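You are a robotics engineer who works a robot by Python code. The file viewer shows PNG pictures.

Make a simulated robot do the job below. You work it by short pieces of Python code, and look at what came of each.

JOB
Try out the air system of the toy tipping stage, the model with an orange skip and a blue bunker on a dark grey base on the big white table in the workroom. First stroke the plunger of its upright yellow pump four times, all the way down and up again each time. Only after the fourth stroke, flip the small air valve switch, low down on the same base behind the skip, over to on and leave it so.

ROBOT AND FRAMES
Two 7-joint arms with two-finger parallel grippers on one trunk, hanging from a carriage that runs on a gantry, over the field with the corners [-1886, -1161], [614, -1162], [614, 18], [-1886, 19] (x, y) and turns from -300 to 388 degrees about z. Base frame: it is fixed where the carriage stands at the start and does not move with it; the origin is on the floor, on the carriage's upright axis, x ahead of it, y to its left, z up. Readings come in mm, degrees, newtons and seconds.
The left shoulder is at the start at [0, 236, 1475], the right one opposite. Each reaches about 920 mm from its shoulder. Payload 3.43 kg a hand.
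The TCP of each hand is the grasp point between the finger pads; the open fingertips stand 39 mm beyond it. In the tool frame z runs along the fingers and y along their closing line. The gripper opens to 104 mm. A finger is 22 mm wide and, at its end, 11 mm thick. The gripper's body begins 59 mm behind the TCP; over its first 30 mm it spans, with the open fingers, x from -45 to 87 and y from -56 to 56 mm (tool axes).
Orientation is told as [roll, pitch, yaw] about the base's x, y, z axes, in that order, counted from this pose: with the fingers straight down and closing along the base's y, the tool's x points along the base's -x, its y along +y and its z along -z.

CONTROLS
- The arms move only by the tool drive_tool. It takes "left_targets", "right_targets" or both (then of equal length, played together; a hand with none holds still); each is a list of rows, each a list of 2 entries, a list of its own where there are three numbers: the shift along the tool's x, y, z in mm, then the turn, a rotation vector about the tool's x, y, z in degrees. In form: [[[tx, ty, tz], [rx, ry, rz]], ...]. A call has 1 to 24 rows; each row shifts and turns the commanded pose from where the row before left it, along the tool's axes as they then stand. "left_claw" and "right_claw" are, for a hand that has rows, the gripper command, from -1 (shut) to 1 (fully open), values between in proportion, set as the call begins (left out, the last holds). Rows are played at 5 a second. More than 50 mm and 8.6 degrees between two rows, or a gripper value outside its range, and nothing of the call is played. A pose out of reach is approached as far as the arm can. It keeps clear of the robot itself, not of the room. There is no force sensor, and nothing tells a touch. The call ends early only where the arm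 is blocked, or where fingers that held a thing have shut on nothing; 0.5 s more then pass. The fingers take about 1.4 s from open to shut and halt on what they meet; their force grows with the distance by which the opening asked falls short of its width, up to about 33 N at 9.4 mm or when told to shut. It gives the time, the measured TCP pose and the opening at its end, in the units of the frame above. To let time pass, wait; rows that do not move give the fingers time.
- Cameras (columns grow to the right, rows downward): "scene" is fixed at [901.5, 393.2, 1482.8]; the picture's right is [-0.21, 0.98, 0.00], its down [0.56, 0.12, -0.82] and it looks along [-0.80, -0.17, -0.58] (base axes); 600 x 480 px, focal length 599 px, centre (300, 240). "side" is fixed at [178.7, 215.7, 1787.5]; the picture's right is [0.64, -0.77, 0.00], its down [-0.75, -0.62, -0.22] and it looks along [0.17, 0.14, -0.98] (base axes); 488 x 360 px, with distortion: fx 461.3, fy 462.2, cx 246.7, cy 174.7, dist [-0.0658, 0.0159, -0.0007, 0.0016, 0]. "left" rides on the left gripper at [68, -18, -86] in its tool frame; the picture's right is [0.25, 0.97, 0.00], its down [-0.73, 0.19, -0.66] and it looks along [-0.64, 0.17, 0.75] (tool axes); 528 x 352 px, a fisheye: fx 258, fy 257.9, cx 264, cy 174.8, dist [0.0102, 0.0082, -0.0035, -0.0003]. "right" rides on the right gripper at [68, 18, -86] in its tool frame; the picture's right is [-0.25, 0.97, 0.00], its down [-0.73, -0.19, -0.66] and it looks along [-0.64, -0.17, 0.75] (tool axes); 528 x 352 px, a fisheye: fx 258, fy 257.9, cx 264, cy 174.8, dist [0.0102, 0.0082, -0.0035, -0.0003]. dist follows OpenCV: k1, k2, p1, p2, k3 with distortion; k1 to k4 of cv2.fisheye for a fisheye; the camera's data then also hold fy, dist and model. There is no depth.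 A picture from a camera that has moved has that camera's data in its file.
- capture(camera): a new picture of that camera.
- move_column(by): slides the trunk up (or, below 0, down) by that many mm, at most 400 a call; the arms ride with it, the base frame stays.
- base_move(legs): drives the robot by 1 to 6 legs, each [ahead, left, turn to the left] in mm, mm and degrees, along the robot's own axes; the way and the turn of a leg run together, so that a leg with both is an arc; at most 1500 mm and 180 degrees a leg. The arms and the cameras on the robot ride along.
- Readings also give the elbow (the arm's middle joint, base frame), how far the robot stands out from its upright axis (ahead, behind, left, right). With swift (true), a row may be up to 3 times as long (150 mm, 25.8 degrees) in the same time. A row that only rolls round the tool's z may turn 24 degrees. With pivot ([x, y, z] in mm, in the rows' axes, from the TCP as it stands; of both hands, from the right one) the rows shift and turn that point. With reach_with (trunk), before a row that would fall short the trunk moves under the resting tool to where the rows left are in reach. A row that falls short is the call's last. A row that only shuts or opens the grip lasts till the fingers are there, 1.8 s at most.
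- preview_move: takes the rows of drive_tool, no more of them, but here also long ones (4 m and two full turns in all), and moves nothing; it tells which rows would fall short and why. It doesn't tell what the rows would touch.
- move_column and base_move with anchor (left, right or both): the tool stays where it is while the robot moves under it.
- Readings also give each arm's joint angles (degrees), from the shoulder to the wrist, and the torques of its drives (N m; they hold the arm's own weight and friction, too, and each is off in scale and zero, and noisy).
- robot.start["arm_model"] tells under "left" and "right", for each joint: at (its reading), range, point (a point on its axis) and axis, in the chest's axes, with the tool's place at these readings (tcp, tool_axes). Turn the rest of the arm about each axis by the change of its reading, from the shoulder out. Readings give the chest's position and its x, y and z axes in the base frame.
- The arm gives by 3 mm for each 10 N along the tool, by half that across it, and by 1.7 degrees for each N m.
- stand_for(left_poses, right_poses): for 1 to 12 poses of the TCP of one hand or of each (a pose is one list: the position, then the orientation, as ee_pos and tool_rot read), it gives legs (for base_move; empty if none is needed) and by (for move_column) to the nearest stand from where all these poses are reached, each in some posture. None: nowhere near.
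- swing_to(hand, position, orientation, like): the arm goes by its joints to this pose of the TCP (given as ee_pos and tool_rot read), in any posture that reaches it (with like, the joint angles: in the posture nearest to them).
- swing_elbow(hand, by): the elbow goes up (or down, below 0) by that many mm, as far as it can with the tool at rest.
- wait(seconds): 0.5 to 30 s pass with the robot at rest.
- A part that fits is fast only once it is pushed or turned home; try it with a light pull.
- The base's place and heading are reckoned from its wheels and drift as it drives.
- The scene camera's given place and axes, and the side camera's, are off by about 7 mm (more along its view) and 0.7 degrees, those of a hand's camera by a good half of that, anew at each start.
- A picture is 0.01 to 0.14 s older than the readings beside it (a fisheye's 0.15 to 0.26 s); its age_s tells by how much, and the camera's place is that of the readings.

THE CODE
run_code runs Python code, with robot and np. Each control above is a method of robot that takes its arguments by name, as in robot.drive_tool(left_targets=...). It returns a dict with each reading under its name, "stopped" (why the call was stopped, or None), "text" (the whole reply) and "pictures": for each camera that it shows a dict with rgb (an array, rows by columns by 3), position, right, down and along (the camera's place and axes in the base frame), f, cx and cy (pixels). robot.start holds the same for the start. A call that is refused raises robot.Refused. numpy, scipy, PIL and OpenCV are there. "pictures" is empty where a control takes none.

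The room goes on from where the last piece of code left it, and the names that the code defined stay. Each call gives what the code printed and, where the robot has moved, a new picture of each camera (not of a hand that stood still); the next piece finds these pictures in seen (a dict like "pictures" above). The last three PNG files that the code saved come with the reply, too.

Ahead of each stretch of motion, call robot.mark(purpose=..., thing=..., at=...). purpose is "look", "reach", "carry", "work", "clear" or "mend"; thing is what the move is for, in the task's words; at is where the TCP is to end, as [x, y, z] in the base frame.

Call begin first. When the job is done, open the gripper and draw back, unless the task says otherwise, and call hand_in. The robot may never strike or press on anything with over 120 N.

Request:
begin()

```text
The code runs in /workdir/runs/start0.
time: 0.0
left_ee_pos: [413.0, 523.4, 1145.3]
left_tool_rot: [0.0, 0.0, 0.0]
left_grip_width: 104.1
left_joint angles: [34.8, 6.6, 34.2, 77.2, 106.1, 163.5, 71.3]
left_joint torques: [0.85, 16.96, 13.92, 8.01, 0.13, 0.14, 0.29]
left_elbow: [122.9, 322.4, 1214.3]
right_ee_pos: [402.2, 27.2, 1193.9]
right_tool_rot: [-0.1, -0.1, 0.0]
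right_grip_width: 104.0
right_joint angles: [-33.2, -9.9, 69.1, 58.8, 105.8, 163.9, 139.0]
right_joint torques: [0.91, 13.99, 17.79, 9.34, 0.03, 0.12, -0.18]
right_elbow: [107.9, -164.3, 1264.4]
trunk travel left (down, up): [-488.0, 152.0]
robot x, y, heading: [0.8, -2.1, 0.0]
stands out: [472.0, 112.0, 589.0, 334.0]
chest position: [-0.0, -0.1, 1474.2]
chest axes: [[1.0, 0.0, 0.0], [0.0, 1.0, 0.0], [0.0, 0.0, 1.0]]
at 0 s; pictures: scene, right, left, side
```

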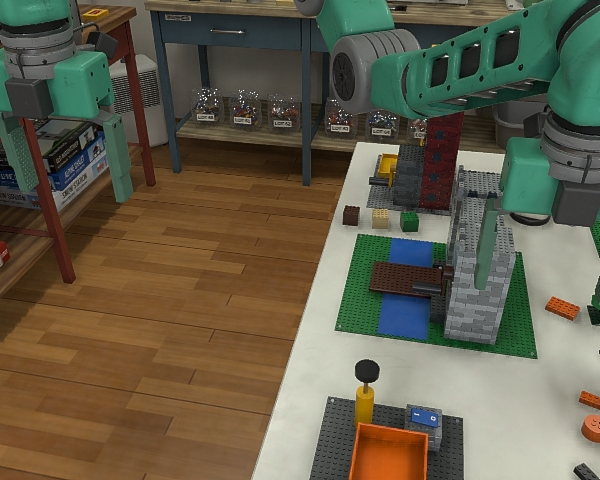

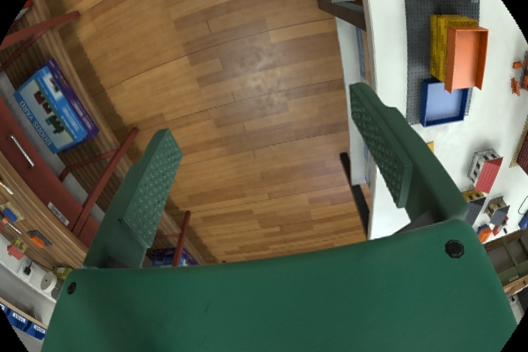

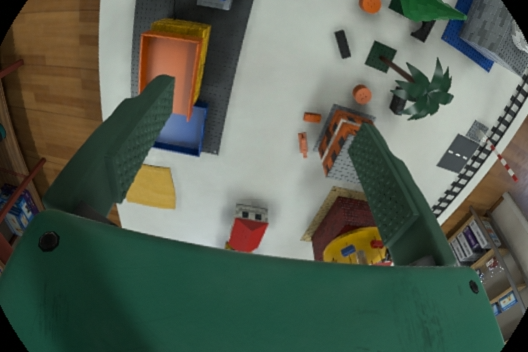

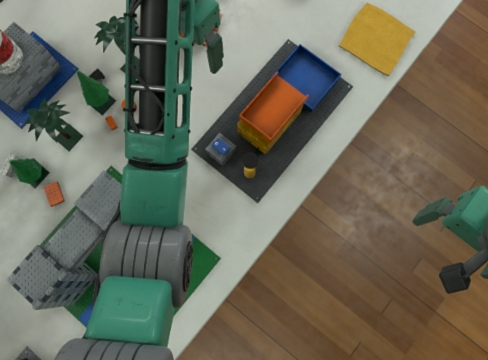

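```python
import cv2, json
from PIL import Image
S=robot.start
print(S.keys())
for k,v in S['pictures'].items():
    print(k,{a:(b if a!='rgb' else b.shape) for a,b in v.items()})
print(S['arm_model'])
def crop(p,box,s,name):
    im=Image.fromarray(p['rgb'] if isinstance(p,dict) else p).crop(box)
    im=im.resize((im.width*s,im.height*s),Image.BICUBIC); im.save(name)
P0=S['pictures']
crop(P0['scene'],(320,345,480,480),7,'a.png')
crop(P0['side'],(180,90,310,210),8,'b.png')
```

```text
dict_keys(['stopped', 'text', 'time', 'left_ee_pos', 'left_tool_rot', 'left_grip_width', 'left_joint angles', 'left_joint torques', 'left_elbow', 'right_ee_pos', 'right_tool_rot', 'right_grip_width', 'right_joint angles', 'right_joint torques', 'right_elbow', 'trunk travel left (down, up)', 'robot x, y, heading', 'stands out', 'chest position', 'chest axes', 'pictures', 'arm_model'])
scene {'position': array([ 901.5,  393.2, 1482.8]), 'right': array([-0.2078,  0.9782,  0.    ]), 'down': array([ 0.5626,  0.1195, -0.818 ]), 'along': array([-0.8002, -0.17  , -0.5752]), 'f': 599.4, 'cx': 300.0, 'cy': 240.0, 'age_s': 0.042, 'rgb': (480, 600, 3)}
right {'position': array([ 334.3,   43.7, 1281.5]), 'right': array([2.528e-01, 9.676e-01, 7.000e-04]), 'down': array([ 0.73  , -0.1911,  0.6562]), 'along': array([ 0.635 , -0.1654, -0.7545]), 'f': 258.0, 'cx': 264.0, 'cy': 174.8, 'fy': 257.9, 'dist': array([ 0.0102,  0.0082, -0.0035, -0.0003]), 'model': 'fisheye', 'age_s': 0.224, 'rgb': (352, 528, 3)}
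left {'position': array([ 344.6,  504.6, 1231. ]), 'right': array([-0.2512,  0.9679, -0.0014]), 'down': array([0.7295, 0.1903, 0.657 ]), 'along': array([ 0.6361,  0.1641, -0.7539]), 'f': 258.0, 'cx': 264.0, 'cy': 174.8, 'fy': 257.9, 'dist': array([ 0.0102,  0.0082, -0.0035, -0.0003]), 'model': 'fisheye', 'age_s': 0.198, 'rgb': (352, 528, 3)}
side {'position': array([ 178.7,  215.7, 1787.5]), 'right': array([ 0.6385, -0.7696,  0.    ]), 'down': array([-0.7506, -0.6228, -0.221 ]), 'along': array([ 0.1701,  0.1411, -0.9753]), 'f': 461.3, 'cx': 246.7, 'cy': 174.7, 'fy': 462.2, 'dist': array([-0.0658,  0.0159, -0.0007,  0.0016,  0.    ]), 'model': 'radial', 'age_s': 0.041, 'rgb': (360, 488, 3)}
{'left': {'at': [34.84, 6.64, 34.17, 77.16, 106.15, 163.52, 71.31], 'range': [[-107.0, 107.0], [-66.0, 124.0], [-26.0, 95.0], [2.0, 147.0], [-164.0, 164.0], [-164.0, 164.0], [-172.0, 172.0]], 'point': [[0.0, 235.9, 102.8], [0.0, 235.9, 0.0], [15.3, 246.6, -160.6], [125.4, 323.2, -258.5], [227.2, 394.0, -235.1], [412.8, 523.2, -115.0], [412.8, 523.3, -185.0]], 'axis': [[0.0, 0.0, 1.0], [0.5713, -0.8208, 0.0], [0.5713, -0.8208, 0.0], [0.5713, -0.8208, 0.0], [-0.7249, -0.5046, -0.4689], [-0.8203, -0.2776, 0.5001], [-0.0001, -0.0001, 1.0]], 'slides': [False, False, False, False, False, False, False], 'tcp': [412.8, 523.3, -329.5], 'tool_axes': [[-1.0, 0.0, -0.0001], [0.0, 1.0, 0.0001], [0.0001, 0.0001, -1.0]]}, 'right': {'at': [-33.16, -9.89, 69.1, 58.84, 105.83, 163.87, 139.0], 'range': [[-107.0, 107.0], [-66.0, 124.0], [-26.0, 95.0], [2.0, 147.0], [-164.0, 164.0], [-164.0, 164.0], [-172.0, 172.0]], 'point': [[0.0, -235.9, 102.8], [0.0, -235.9, 0.0], [-23.2, -251.1, -159.3], [109.1, -164.6, -209.8], [212.9, -96.8, -186.2], [402.1, 26.9, -65.8], [402.1, 26.9, -135.8]], 'axis': [[0.0, 0.0,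 -1.0], [0.547, -0.8371, 0.0], [0.547, -0.8371, 0.0], [0.547, -0.8371, 0.0], [0.7387, 0.4828, 0.4703], [0.5682, 0.6536, -0.5], [0.0001, 0.0003, -1.0]], 'slides': [False, False, False, False, False, False, False], 'tcp': [402.1, 26.9, -280.3], 'tool_axes': [[-1.0, 0.0001, -0.0001], [0.0002, 1.0, 0.0003], [0.0001, 0.0003, -1.0]]}}
at 0 s; pictures: a.png, b.png
```

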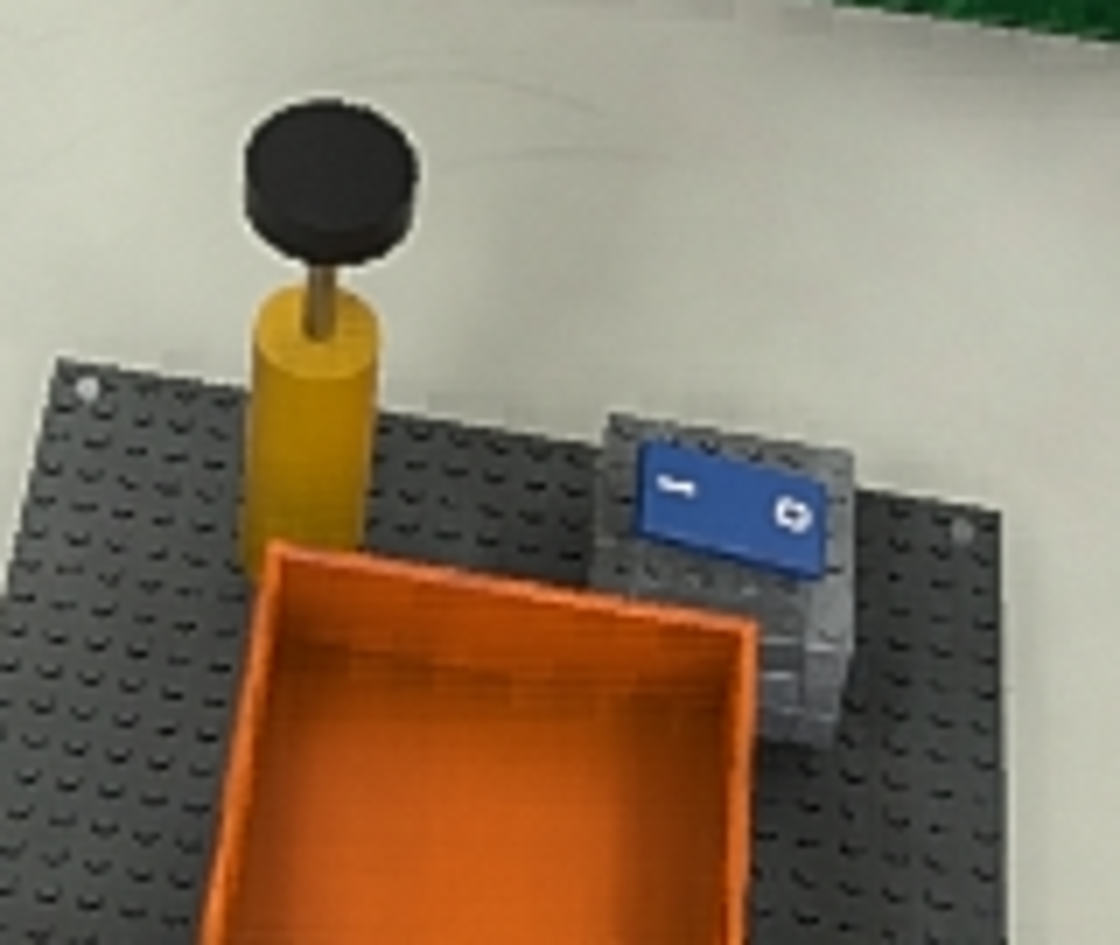

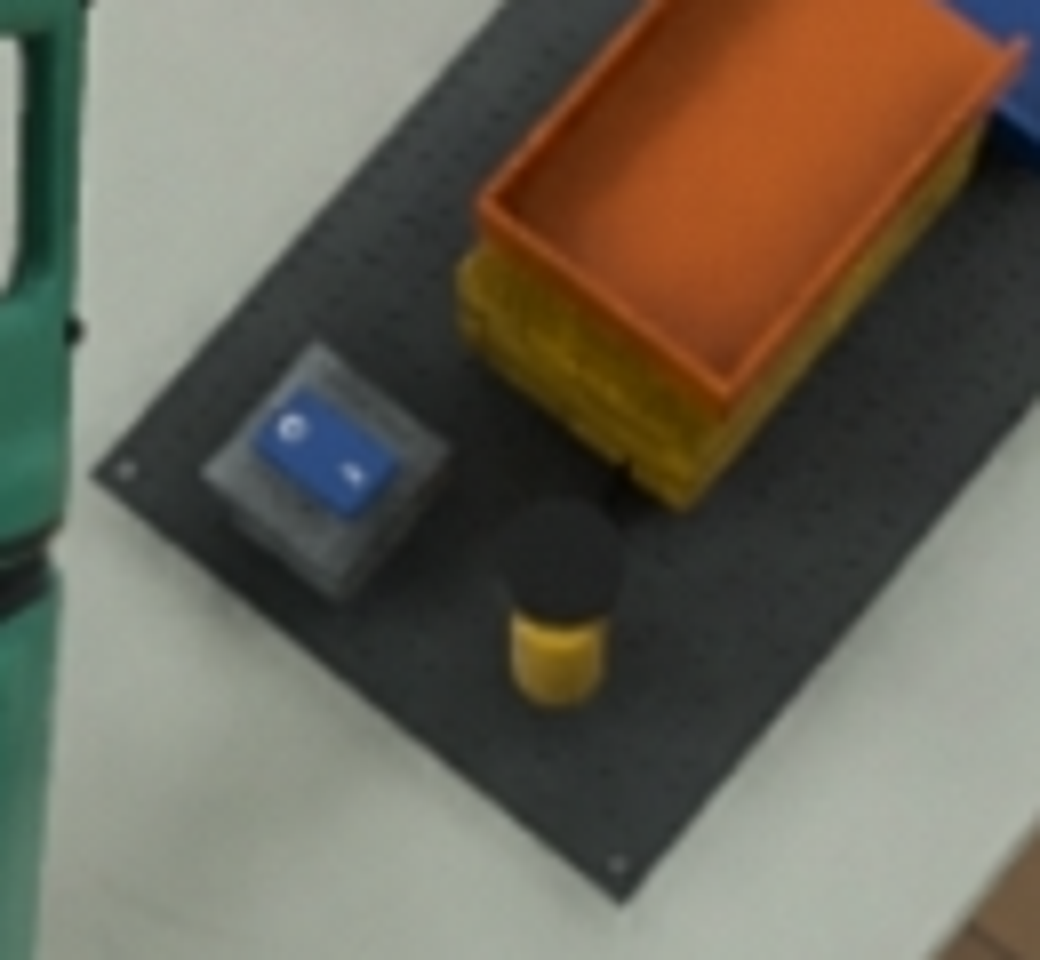

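```python
from scipy.spatial.transform import Rotation as Rot
from scipy.optimize import least_squares
np.set_printoptions(precision=1,suppress=True)
def KM(p): return np.array([[p['f'],0,p['cx']],[0,p.get('fy',p['f']),p['cy']],[0,0,1.]])
def RM(p): return np.array([p['right'],p['down'],p['along']],float)
def ray(p,uv):
    uv=np.array(uv,float).reshape(1,1,2)
    m=p.get('model')
    if m=='fisheye': n=cv2.fisheye.undistortPoints(uv,KM(p),np.array(p['dist'],float)).ravel()
    elif m=='radial': n=cv2.undistortPoints(uv,KM(p),np.array(p['dist'],float)).ravel()
    else: n=(uv.ravel()-[p['cx'],p['cy']])/p['f']
    d=RM(p).T@np.array([n[0],n[1],1]); return np.array(p['position'],float),d/np.linalg.norm(d)
def proj(p,X):
    X=np.atleast_2d(np.array(X,float)); c=(X-p['position'])@RM(p).T
    m=p.get('model')
    if m=='fisheye': return cv2.fisheye.projectPoints(c.reshape(-1,1,3),np.zeros(3),np.zeros(3),KM(p),np.array(p['dist'],float))[0].reshape(-1,2)
    return cv2.projectPoints(c.reshape(-1,1,3),np.zeros(3),np.zeros(3),KM(p),np.array(p.get('dist',np.zeros(5)),float))[0].reshape(-1,2)
def tri(obs):
    A=np.zeros((3,3));b=np.zeros(3);rs=[]
    for p,uv in obs:
        o,d=ray(p,uv);M=np.eye(3)-np.outer(d,d);A+=M;b+=M@o;rs.append((o,M))
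    X=np.linalg.solve(A,b); return X,np.array([np.linalg.norm(M@(X-o)) for o,M in rs])
def onz(p,uv,z):
    o,d=ray(p,uv); return o+d*(z-o[2])/d[2]
sc=lambda u,v:(320+(u+.5)/7-.5,345+(v+.5)/7-.5)
si=lambda u,v:(180+(u+.5)/8-.5,90+(v+.5)/8-.5)
pts={'cap':((331,165),(565,556)),'I':((676,487),(351,475)),'O':((793,514),(291,427)),
'screwR':((88,388),(618,864)),'screwL':((962,529),(126,469)),'cornerR':((58,357),(622,907)),'cornerL':((1002,511),(90,473)),
'skipR':((272,543),(727,396)),'skipL':((755,622),(481,204)),'blockBL':((853,452),(202,468)),'blockBR':((610,413),(335,573))}
for k,(a,b) in pts.items(): print(k,*tri([(P0['scene'],sc(*a)),(P0['side'],si(*b))]))
crop(P0['left'],(110,0,270,170),6,'a.png')
crop(P0['right'],(380,0,528,150),6,'b.png')
crop(P0['scene'],(0,0,600,480),2,'c.png')
```

```text
cap [360.8 362.2 904.8] [3.9 3.9]
I [357.3 433.3 828.1] [3.7 3.7]
O [357.6 455.3 826.2] [4. 4.]
screwR [326.3 314.3 791.1] [4.3 4.3]
screwL [325.3 491.9 791.1] [4.2 4.2]
cornerR [318.  306.4 789.3] [4.6 4.6]
cornerL [318.1 499.7 789.8] [4.5 4.5]
skipR [425.7 361.4 878. ] [3.8 3.8]
skipL [425.4 444.1 878.4] [4.3 4.3]
blockBL [334.6 467.6 819.7] [3.4 3.4]
blockBR [335.1 420.3 820.1] [3.4 3.4]
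at 0 s; pictures: a.png, b.png, c.png
```

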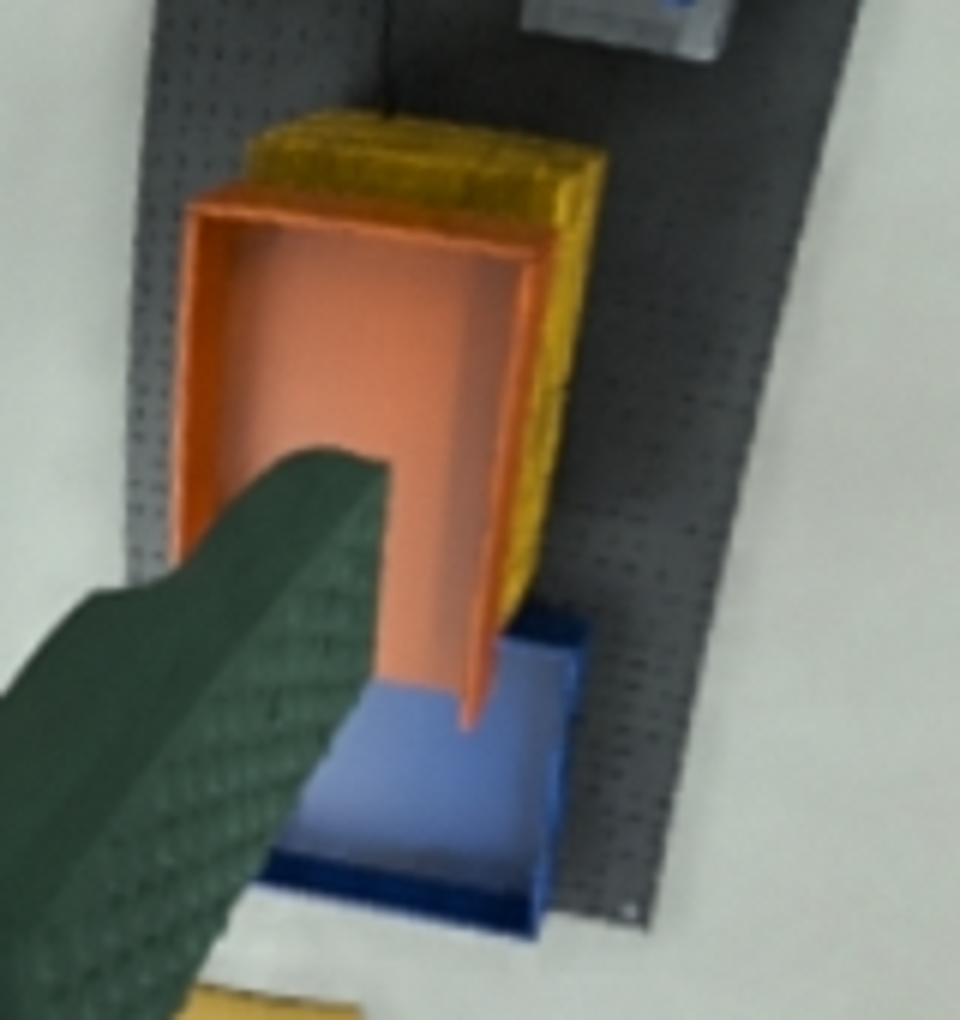

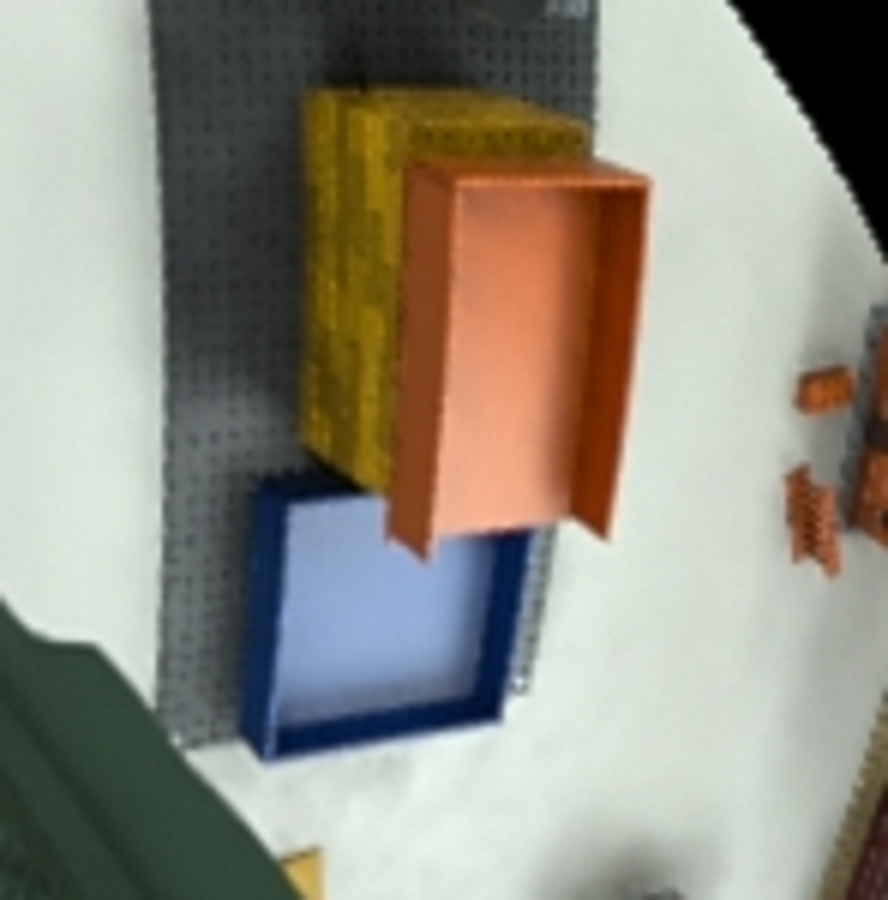

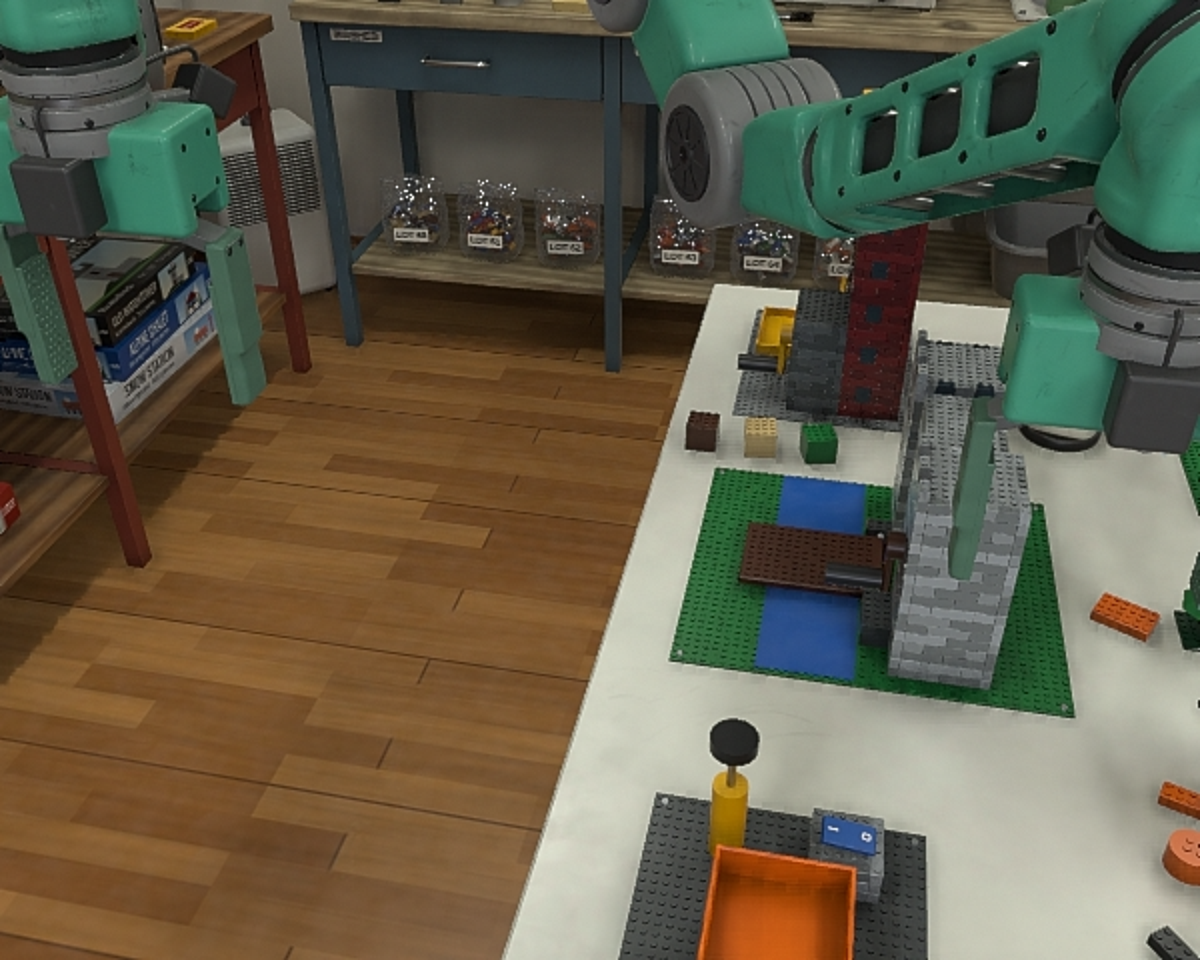

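```python
crop(P0['side'],(230,30,360,150),8,'a.png')
crop(P0['side'],(0,150,230,360),4,'b.png')
def TR(rpy): return Rot.from_euler('xyz',rpy,degrees=True).as_matrix()@np.diag([-1,1,-1.])
R0=TR([0,0,0])
p=np.array(S['left_ee_pos'])
way=[[361,362,1000],[361,362,900],[361,362,980],[357,428,980],[357,428,860]]
rows=[]
for w in way:
    rows.append([list(R0.T@(np.array(w)-p)),[0,0,0]]);p=np.array(w,float)
r=robot.preview_move(left_targets=rows);print(r['text'])
```

```text
every row is in reach
at 0 s; pictures: scene, side, a.png, b.png
```

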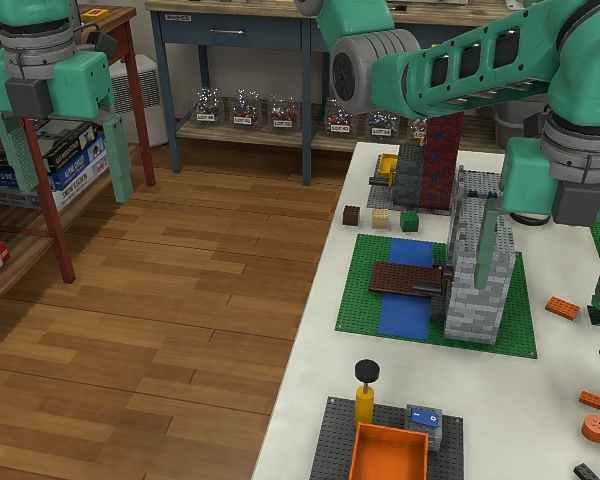

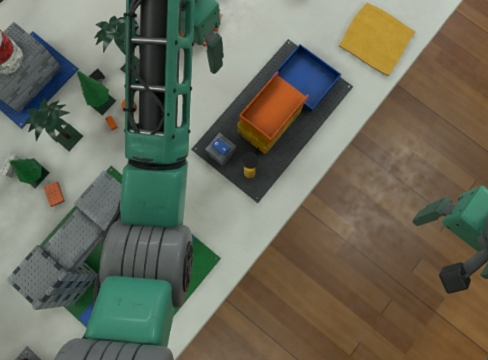

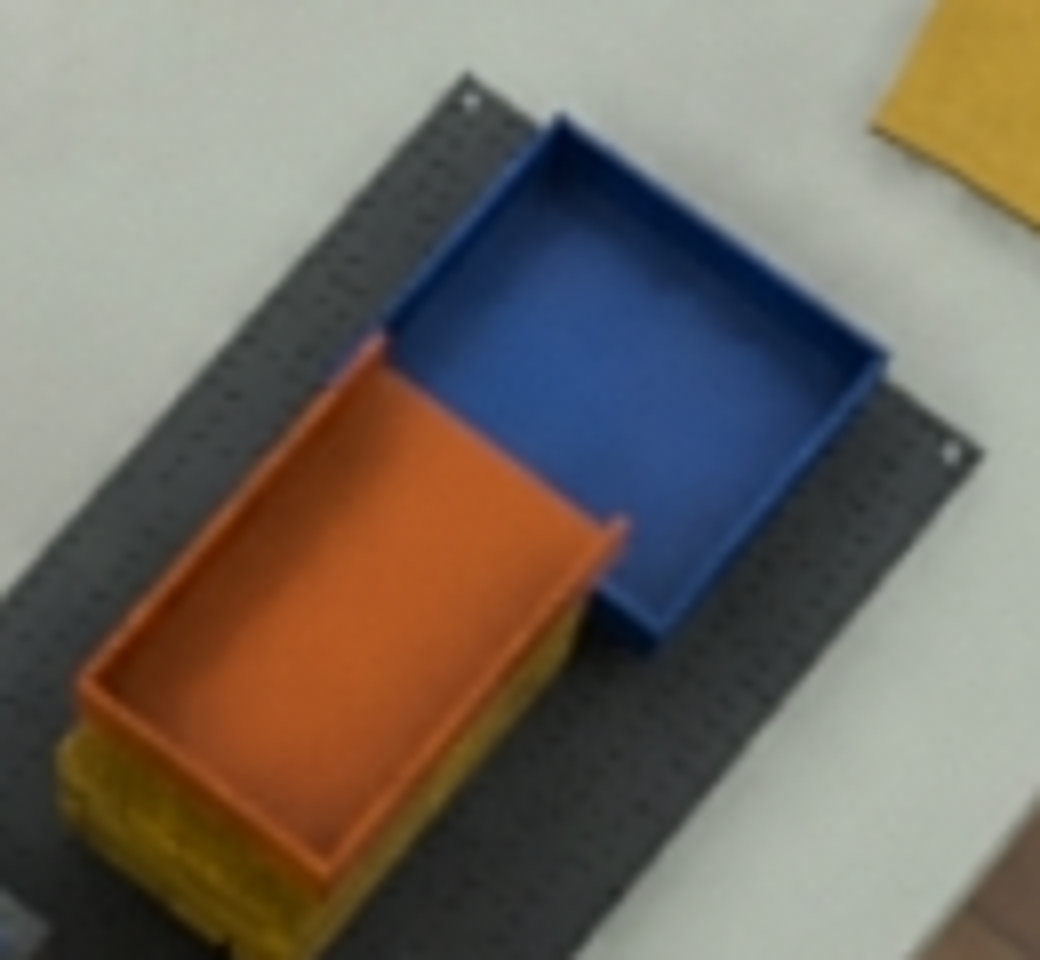

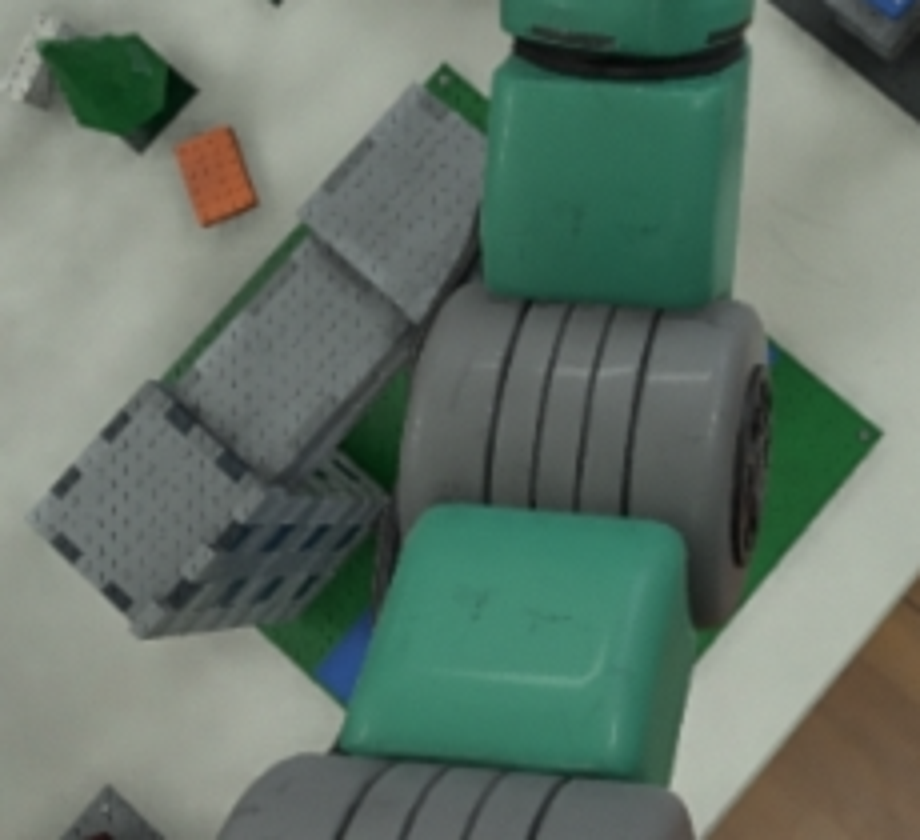

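```python
def cr(x0,y0,s): return lambda u,v:(x0+(u+.5)/s-.5,y0+(v+.5)/s-.5)
si2=cr(230,30,8); le=cr(110,0,6); ri=cr(380,0,6)
print('castle',tri([(P0['scene'],(515,254)),(P0['side'],(105,171.7))]))
views={'scene':('scene',P0['scene']),'side':('side',P0['side']),'l0':('left',P0['left']),'r0':('right',P0['right'])}
obs={k:{'scene':sc(*a),'side':si(*b)} for k,(a,b) in pts.items()}
obs['skipR'].update(l0=le(190,205),r0=ri(455,177))
obs['skipL'].update(l0=le(535,250),r0=ri(651,179))
obs['skipFR']={'side':si2(622,518),'r0':ri(428,560)}
obs['skipFL']={'side':si2(380,337),'r0':ri(609,541),'l0':le(467,729)}
obs['screwFL']={'side':si2(471,101),'r0':ri(518,685),'l0':le(630,910)}
obs['screwFR']={'side':si2(951,450),'r0':ri(178,741)}
obs['bunkFL']={'side':si2(559,114),'r0':ri(503,722),'l0':le(535,940)}
obs['bunkFR']={'side':si2(888,355),'r0':ri(267,762)}
def adj(p,c):
    q=dict(p);R=RM(p);q['position']=np.array(p['position'])+R.T@c[:3]
    R2=Rot.from_rotvec(c[3:],degrees=True).as_matrix()@R
    q['right'],q['down'],q['along']=R2;return q
cams=['scene','side','left','right']
sig={'scene':[4,4,7,.45,.45,.45],'side':[4,4,7,.45,.45,.45],'left':[2.2,2.2,3.5,.25,.25,.25],'right':[2.2,2.2,3.5,.25,.25,.25]}
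def BA():
    names=list(obs)
    X0=np.array([tri([(views[v][1],uv) for v,uv in obs[n].items()])[0] for n in names])
    def f(x):
        C=dict(zip(cams,x[:24].reshape(4,6)));X=x[24:].reshape(-1,3)
        r=[C[c]/sig[c] for c in cams]
        V={v:adj(p,C[c]) for v,(c,p) in views.items()}
        for n,Xi in zip(names,X):
            for v,uv in obs[n].items(): r.append((proj(V[v],Xi)[0]-uv)/0.5)
        return np.concatenate(r)
    s=least_squares(f,np.r_[np.zeros(24),X0.ravel()],loss='soft_l1',f_scale=2)
    sd=np.sqrt(np.diag(np.linalg.inv(s.jac.T@s.jac)))[24:].reshape(-1,3)
    C=dict(zip(cams,s.x[:24].reshape(4,6)));X=dict(zip(names,s.x[24:].reshape(-1,3)))
    for c in cams: print(c,np.round(C[c],2).tolist())
    for n,d in zip(names,sd): print(n,X[n],d,{v:round(float(np.linalg.norm(proj(adj(views[v][1],C[views[v][0]]),X[n])[0]-uv)),1) for v,uv in obs[n].items()})
    return C,X
C,X=BA()
ps=adj(P0['scene'],C['scene'])
def zat(p,uv,xy):
    o,d=ray(p,uv);t=np.dot(np.array(xy)-o[:2],d[:2])/np.dot(d[:2],d[:2]);return o+t*d
print('barrel top',zat(ps,sc(318,330),X['cap'][:2]))
print('cap under',zat(ps,sc(328,200),X['cap'][:2]))
print('cap dia',np.linalg.norm(onz(ps,sc(245,165),X['cap'][2])-onz(ps,sc(418,165),X['cap'][2])))
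```

```text
castle (array([159.2, 545.4, 968.1]), array([6.6, 6.6]))
scene [-4.0, -0.9, -2.39, -0.15, 0.35, -0.17]
side [-0.12, -1.75, 1.11, -0.22, -0.26, -0.34]
left [0.2, -0.55, 1.7, -0.06, -0.12, -0.0]
right [0.32, -0.22, -2.22, 0.01, -0.19, 0.07]
cap [366.4 357.2 913.3] [2.5 2.2 4.1] {'scene': 0.0, 'side': 0.1}
I [363.6 427.1 838.1] [2.7 2.4 4.7] {'scene': 0.1, 'side': 0.2}
O [363.9 449.  836.3] [2.7 2.5 4.8] {'scene': 0.0, 'side': 0.0}
screwR [332.6 309.5 801.4] [2.7 2.4 5.2] {'scene': 0.0, 'side': 0.0}
screwL [332.2 485.  802. ] [2.8 2.7 5.2] {'scene': 0.0, 'side': 0.0}
cornerR [324.3 301.7 799.6] [2.8 2.5 5.3] {'scene': 0.1, 'side': 0.2}
cornerL [325.1 492.8 800.8] [2.8 2.8 5.3] {'scene': 0.1, 'side': 0.2}
skipR [430.8 356.2 886.8] [2.4 2.1 4. ] {'scene': 0.2, 'side': 0.1, 'l0': 0.1, 'r0': 0.1}
skipL [430.5 438.7 887.2] [2.4 2.3 4.1] {'scene': 0.2, 'side': 0.7, 'l0': 0.2, 'r0': 0.2}
blockBL [341.2 460.8 830. ] [2.7 2.6 4.9] {'scene': 0.2, 'side': 0.4}
blockBR [341.6 414.1 830.2] [2.7 2.5 4.9] {'scene': 0.3, 'side': 0.4}
skipFR [556.9 357.6 885. ] [3.3 2.6 5. ] {'side': 0.0, 'r0': 0.0}
skipFL [556.3 438.  887.6] [3.1 2.4 4.4] {'side': 0.2, 'r0': 0.1, 'l0': 0.1}
screwFL [668.4 484.4 801.9] [4.2 2.9 5.8] {'side': 0.4, 'r0': 0.3, 'l0': 0.2}
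screwFR [668.7 310.1 802. ] [4.8 2.9 7. ] {'side': 0.1, 'r0': 0.1}
bunkFL [667.9 455.8 828.2] [4.1 2.7 5.3] {'side': 0.1, 'r0': 0.2, 'l0': 0.2}
bunkFR [669.1 338.8 825.4] [4.6 2.9 6.4] {'side': 0.1, 'r0': 0.1}
barrel top [366.4 357.4 868.9]
cap under [366.4 357.2 904.1]
cap dia 31.44773767527053
at 0 s; pictures: none, as the robot has not moved
```

```python
cmd=np.array(S['left_ee_pos'],float)
LOG=[]
def go(points,claw=None):
    global cmd,last
    rows=[];p=cmd.copy()
    for w in points:
        w=np.array(w,float);rows.append([[float(a) for a in R0.T@(w-p)],[0,0,0]]);p=w
    kw={'left_targets':rows}
    if claw is not None: kw['left_claw']=claw
    last=robot.drive_tool(**kw);cmd=p
    e=np.array(last['left_ee_pos']);LOG.append((cmd.copy(),last))
    print('t',last['time'],'stopped',last['stopped'],'cmd',cmd,'at',e,'err',e-cmd,'rot',last['left_tool_rot'],'w',last['left_grip_width'])
    print('  q',last['left_joint angles'],'tau',[float(a) for a in last['left_joint torques']],'elbow',last['left_elbow'],'chest',last['chest position'])
    return last
def ease(n): 
    t=np.arange(1,n+1)/n; return 0.35*t+0.65*(3*t**2-2*t**3)
def line(b,n,a=None):
    a=cmd if a is None else np.array(a,float); return [a+(np.array(b,float)-a)*s for s in ease(n)]
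def bez(ctrl,n):
    from math import comb
    c=[cmd]+[np.array(a,float) for a in ctrl];m=len(c)-1
    return [sum(comb(m,i)*s**i*(1-s)**(m-i)*c[i] for i in range(m+1)) for s in ease(n)]
robot.mark(purpose='reach',thing='plunger of the yellow pump',at=[366,357,990])
r=go(bez([[366,357,1060],[366,357,990]],8),claw=0.1)
print(r['pictures'].keys())
```

```text
t 2.0 stopped None cmd [366. 357. 990.] at [366.8 356.3 989.2] err [ 0.8 -0.7 -0.8] rot [0.1, 0.0, 0.1] w 57.5
  q [18.1, -10.6, 11.3, 102.0, 133.7, 128.7, 115.7] tau [0.84, 9.53, 10.47, 8.79, 0.22, 0.02, 0.3] elbow [8.6, 237.0, 1159.6] chest [-0.0, -0.0, 1476.6]
dict_keys([])
at 2 s; pictures: scene, left, side
```

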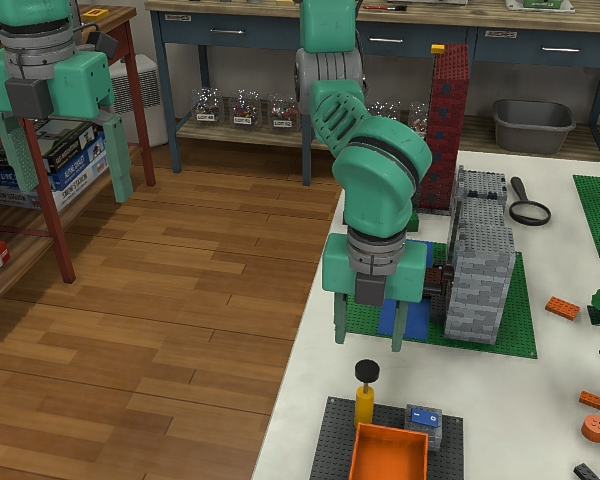

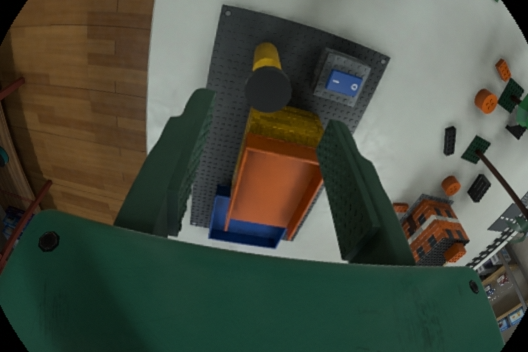

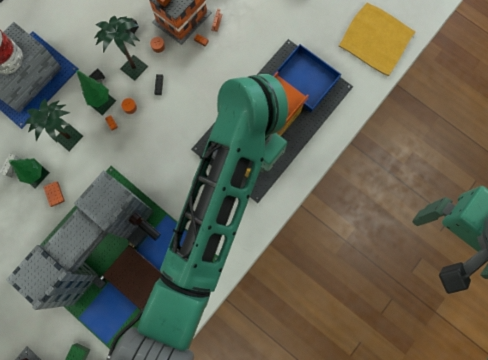

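```python
P1=dict(seen)
crop(P1['left'],(180,0,400,180),6,'a.png')
crop(P1['scene'],(320,290,450,440),7,'b.png')
crop(P1['left'],(305,40,380,115),12,'c.png')
pl=adj(P1['left'],C['left'])
for n in X: print(n,(proj(pl,X[n])[0]-[180,0]+.5)*6-.5)
```

```text
cap [499.1 581.5]
I [921.1 493.1]
O [1033.9  530.2]
screwR [274.3  88.9]
screwL [1208.5  377.2]
cornerR [240.8  33.3]
cornerL [1254.   357.5]
skipR [382.3 895.5]
skipL [ 890.8 1005.6]
blockBL [1134.1  422.8]
blockBR [885.7 333.9]
skipFR [ 264.9 1382.3]
skipFL [ 640.  1448.4]
screwFL [ 650.  1437.5]
screwFR [  80.3 1344.4]
bunkFL [ 563.9 1496.7]
bunkFR [ 165.1 1428.2]
at 2 s; pictures: a.png, b.png, c.png
```

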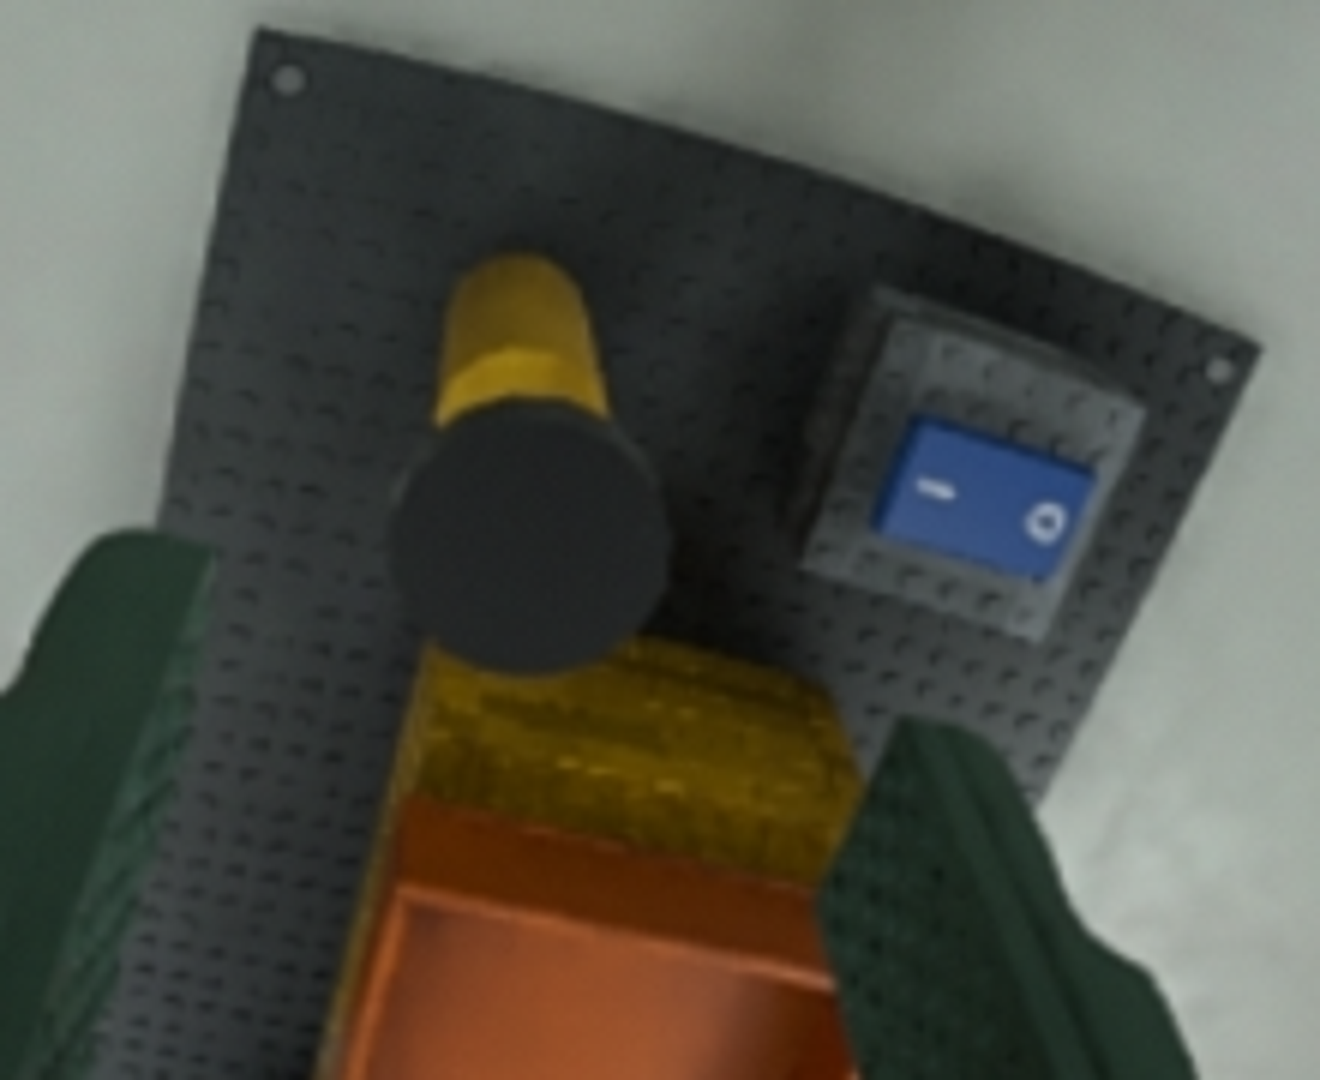

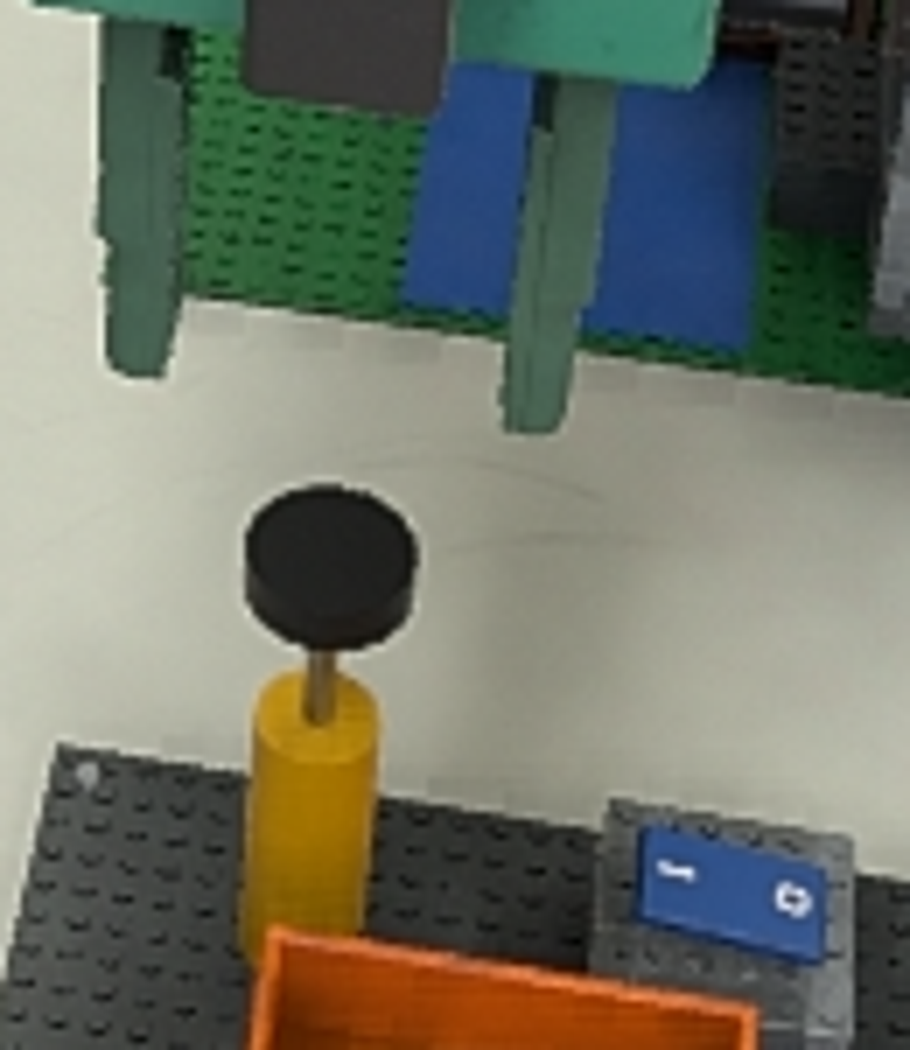

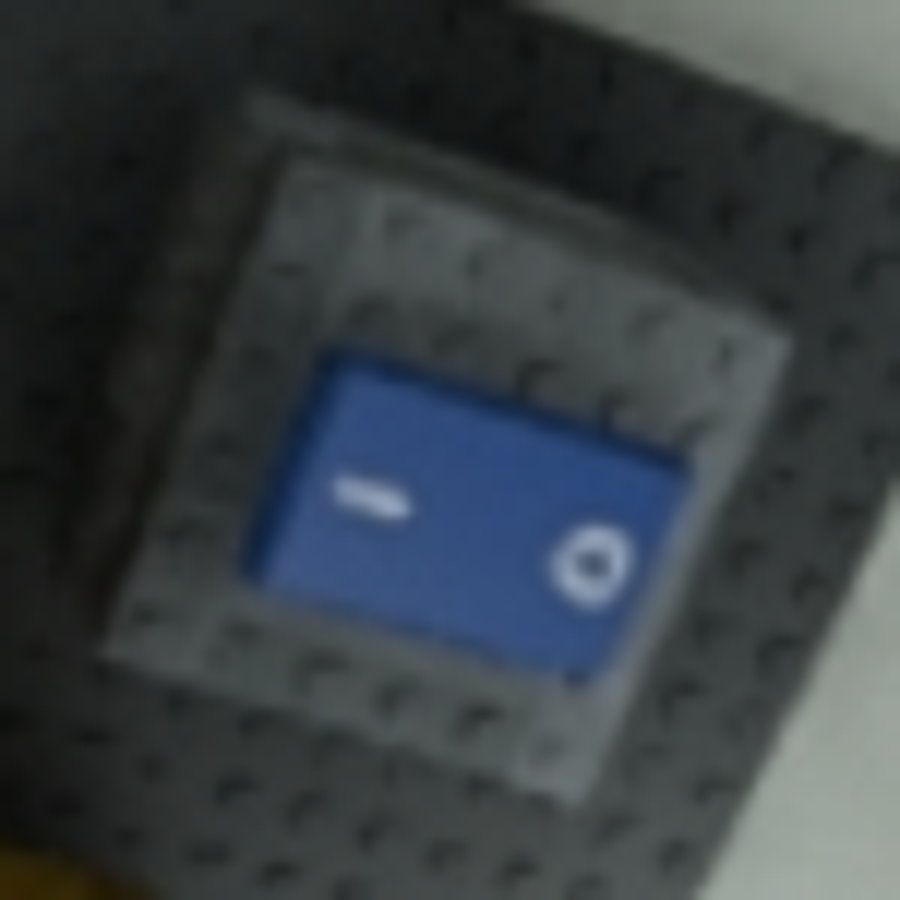

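```python
a=cr(180,0,6);c=cr(305,40,12);b=cr(320,290,7)
views['l1']=('left',P1['left'])
for n,uv in {'cap':a(529,549),'I':c(372,498),'O':c(592,566),'screwR':a(288,78),'screwL':a(1218,369),'cornerR':a(256,24),'cornerL':a(1265,346),'skipR':a(397,888),'blockBL':c(795,338),'blockBR':c(288,156)}.items(): obs[n]['l1']=uv
obs['rkI_b']={'l1':c(343,362),'scene':sc(644,439)}
obs['rkI_f']={'l1':c(260,584),'scene':sc(640,530)}
obs['rkO_b']={'l1':c(697,474),'scene':sc(827,483)}
obs['rkO_f']={'l1':c(597,685),'scene':sc(823,577)}
C,X=BA()
pl=adj(P1['left'],C['left']);ps=adj(P1['scene'],C['scene'])
e=np.array(last['left_ee_pos'])
for zz in (39,42,45,48,51):
    print(zz,[onz(pl,a(*uv),e[2]-zz)-e for uv in [(214,546),(903,716)]],[onz(ps,b(*uv),e[2]-zz)-e for uv in [(165,379),(503,432)]])
```

```text
scene [-4.57, -1.07, 0.45, -0.12, 0.13, -0.11]
side [-1.41, -1.25, 0.04, -0.23, -0.18, -0.6]
left [-0.75, 0.16, 2.49, -0.17, -0.22, -0.43]
right [0.9, -0.75, -2.82, -0.09, -0.24, 0.04]
cap [363.4 359.5 911.1] [2.2 2.  2.7] {'scene': 0.2, 'side': 0.8, 'l1': 0.3}
I [362.7 429.3 838.5] [2.3 2.2 3. ] {'scene': 0.2, 'side': 0.4, 'l1': 0.2}
O [362.8 451.  836.3] [2.4 2.3 3. ] {'scene': 0.1, 'side': 0.2, 'l1': 0.1}
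screwR [330.5 311.9 800.3] [2.3 2.1 3.4] {'scene': 0.0, 'side': 0.2, 'l1': 0.0}
screwL [330.9 487.3 801.9] [2.4 2.5 3.3] {'scene': 0.0, 'side': 0.1, 'l1': 0.1}
cornerR [322.4 304.3 798.5] [2.3 2.1 3.5] {'scene': 0.1, 'side': 0.4, 'l1': 0.2}
cornerL [323.3 495.3 800.2] [2.5 2.5 3.3] {'scene': 0.0, 'side': 0.3, 'l1': 0.1}
skipR [429.5 357.9 886.7] [2.3 2.  2.7] {'scene': 0.4, 'side': 0.3, 'l0': 0.5, 'r0': 0.0, 'l1': 0.1}
skipL [429.6 440.1 887.6] [2.3 2.2 2.7] {'scene': 0.4, 'side': 0.6, 'l0': 0.2, 'r0': 0.1}
blockBL [339.3 463.1 829.1] [2.4 2.4 3.1] {'scene': 0.3, 'side': 0.5, 'l1': 0.1}
blockBR [339.5 415.9 828.8] [2.3 2.2 3.1] {'scene': 0.2, 'side': 0.7, 'l1': 0.4}
skipFR [555.1 358.4 885.8] [3.  2.6 4.1] {'side': 0.1, 'r0': 0.1}
skipFL [554.6 438.8 888.5] [2.7 2.3 3.2] {'side': 0.2, 'r0': 0.1, 'l0': 0.1}
screwFL [666.4 484.9 803.1] [3.5 2.7 4.2] {'side': 0.4, 'r0': 0.2, 'l0': 0.2}
screwFR [665.8 310.5 803.8] [4.2 2.8 5.9] {'side': 0.0, 'r0': 0.0}
bunkFL [665.8 456.3 829.2] [3.4 2.6 4. ] {'side': 0.1, 'r0': 0.2, 'l0': 0.1}
bunkFR [666.4 339.2 827. ] [4.  2.8 5.4] {'side': 0.0, 'r0': 0.0}
rkI_b [352.6 422.6 838.6] [2.3 2.2 3. ] {'l1': 0.1, 'scene': 0.1}
rkI_f [373.2 423.4 837.5] [2.4 2.2 3. ] {'l1': 0.2, 'scene': 0.3}
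rkO_b [352.5 457.4 834.4] [2.4 2.4 3. ] {'l1': 0.0, 'scene': 0.1}
rkO_f [373.8 457.4 833.4] [2.4 2.3 3. ] {'l1': 0.0, 'scene': 0.1}
39 [array([-13., -28., -39.]), array([-12.4,  35.9, -39. ])] [array([ -1.1, -28.8, -39. ]), array([ -0.4,  31.1, -39. ])]
42 [array([-11.7, -28.3, -42. ]), array([-11.1,  37.1, -42. ])] [array([ -4.1, -29.1, -42. ]), array([ -3.4,  31.1, -42. ])]
45 [array([-10.4, -28.5, -45. ]), array([ -9.7,  38.4, -45. ])] [array([ -7.1, -29.5, -45. ]), array([ -6.4,  31. , -45. ])]
48 [array([ -9. , -28.8, -48. ]), array([ -8.4,  39.7, -48. ])] [array([-10.1, -29.8, -48. ]), array([ -9.4,  31. , -48. ])]
51 [array([ -7.7, -29. , -51. ]), array([ -7.,  41., -51.])] [array([-13.1, -30.2, -51. ]), array([-12.5,  31. , -51. ])]
at 2 s; pictures: none, as the robot has not moved
```

```python
def overlay(p,box,s,segs,name=None):
    im=np.array(Image.fromarray(p['rgb']).crop(box).resize(((box[2]-box[0])*s,(box[3]-box[1])*s),Image.BICUBIC))
    im=(255*(im/255.)**0.7).astype(np.uint8)
    for sg in segs:
        uv=(proj(p,np.array(sg))-box[:2]+.5)*s-.5
        cv2.polylines(im,[np.round(uv).astype(np.int32)],False,(255,0,0),1,cv2.LINE_AA)
    if name: Image.fromarray(im).save(name)
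    return im
def fing(r,h='left',tip=39):
    e=np.array(r[h+'_ee_pos']);R=TR(r[h+'_tool_rot']);w=r[h+'_grip_width'];out=[]
    for sg in(-1,1):
        c=np.array([[11,sg*w/2,-30],[11,sg*w/2,tip],[-11,sg*w/2,tip],[-11,sg*w/2,-30]])
        c=np.concatenate([np.linspace(c[i],c[i+1],10) for i in range(3)])
        out.append(e+c@R.T)
    return out
overlay(pl,(100,60,430,280),4,fing(last),'a.png')
overlay(adj(P0['left'],C['left']),(40,60,460,280),3,fing(S),'b.png')
p0=adj(P0['scene'],C['scene'])
i1=overlay(ps,(320,270,420,370),6,fing(last));i2=overlay(p0,(460,195,520,295),6,fing(S));i3=overlay(p0,(0,110,145,210),6,fing(S,'right'))
Image.fromarray(np.hstack([i1,i2,i3])).save('c.png')
```

```text
at 2 s; pictures: a.png, b.png, c.png
```

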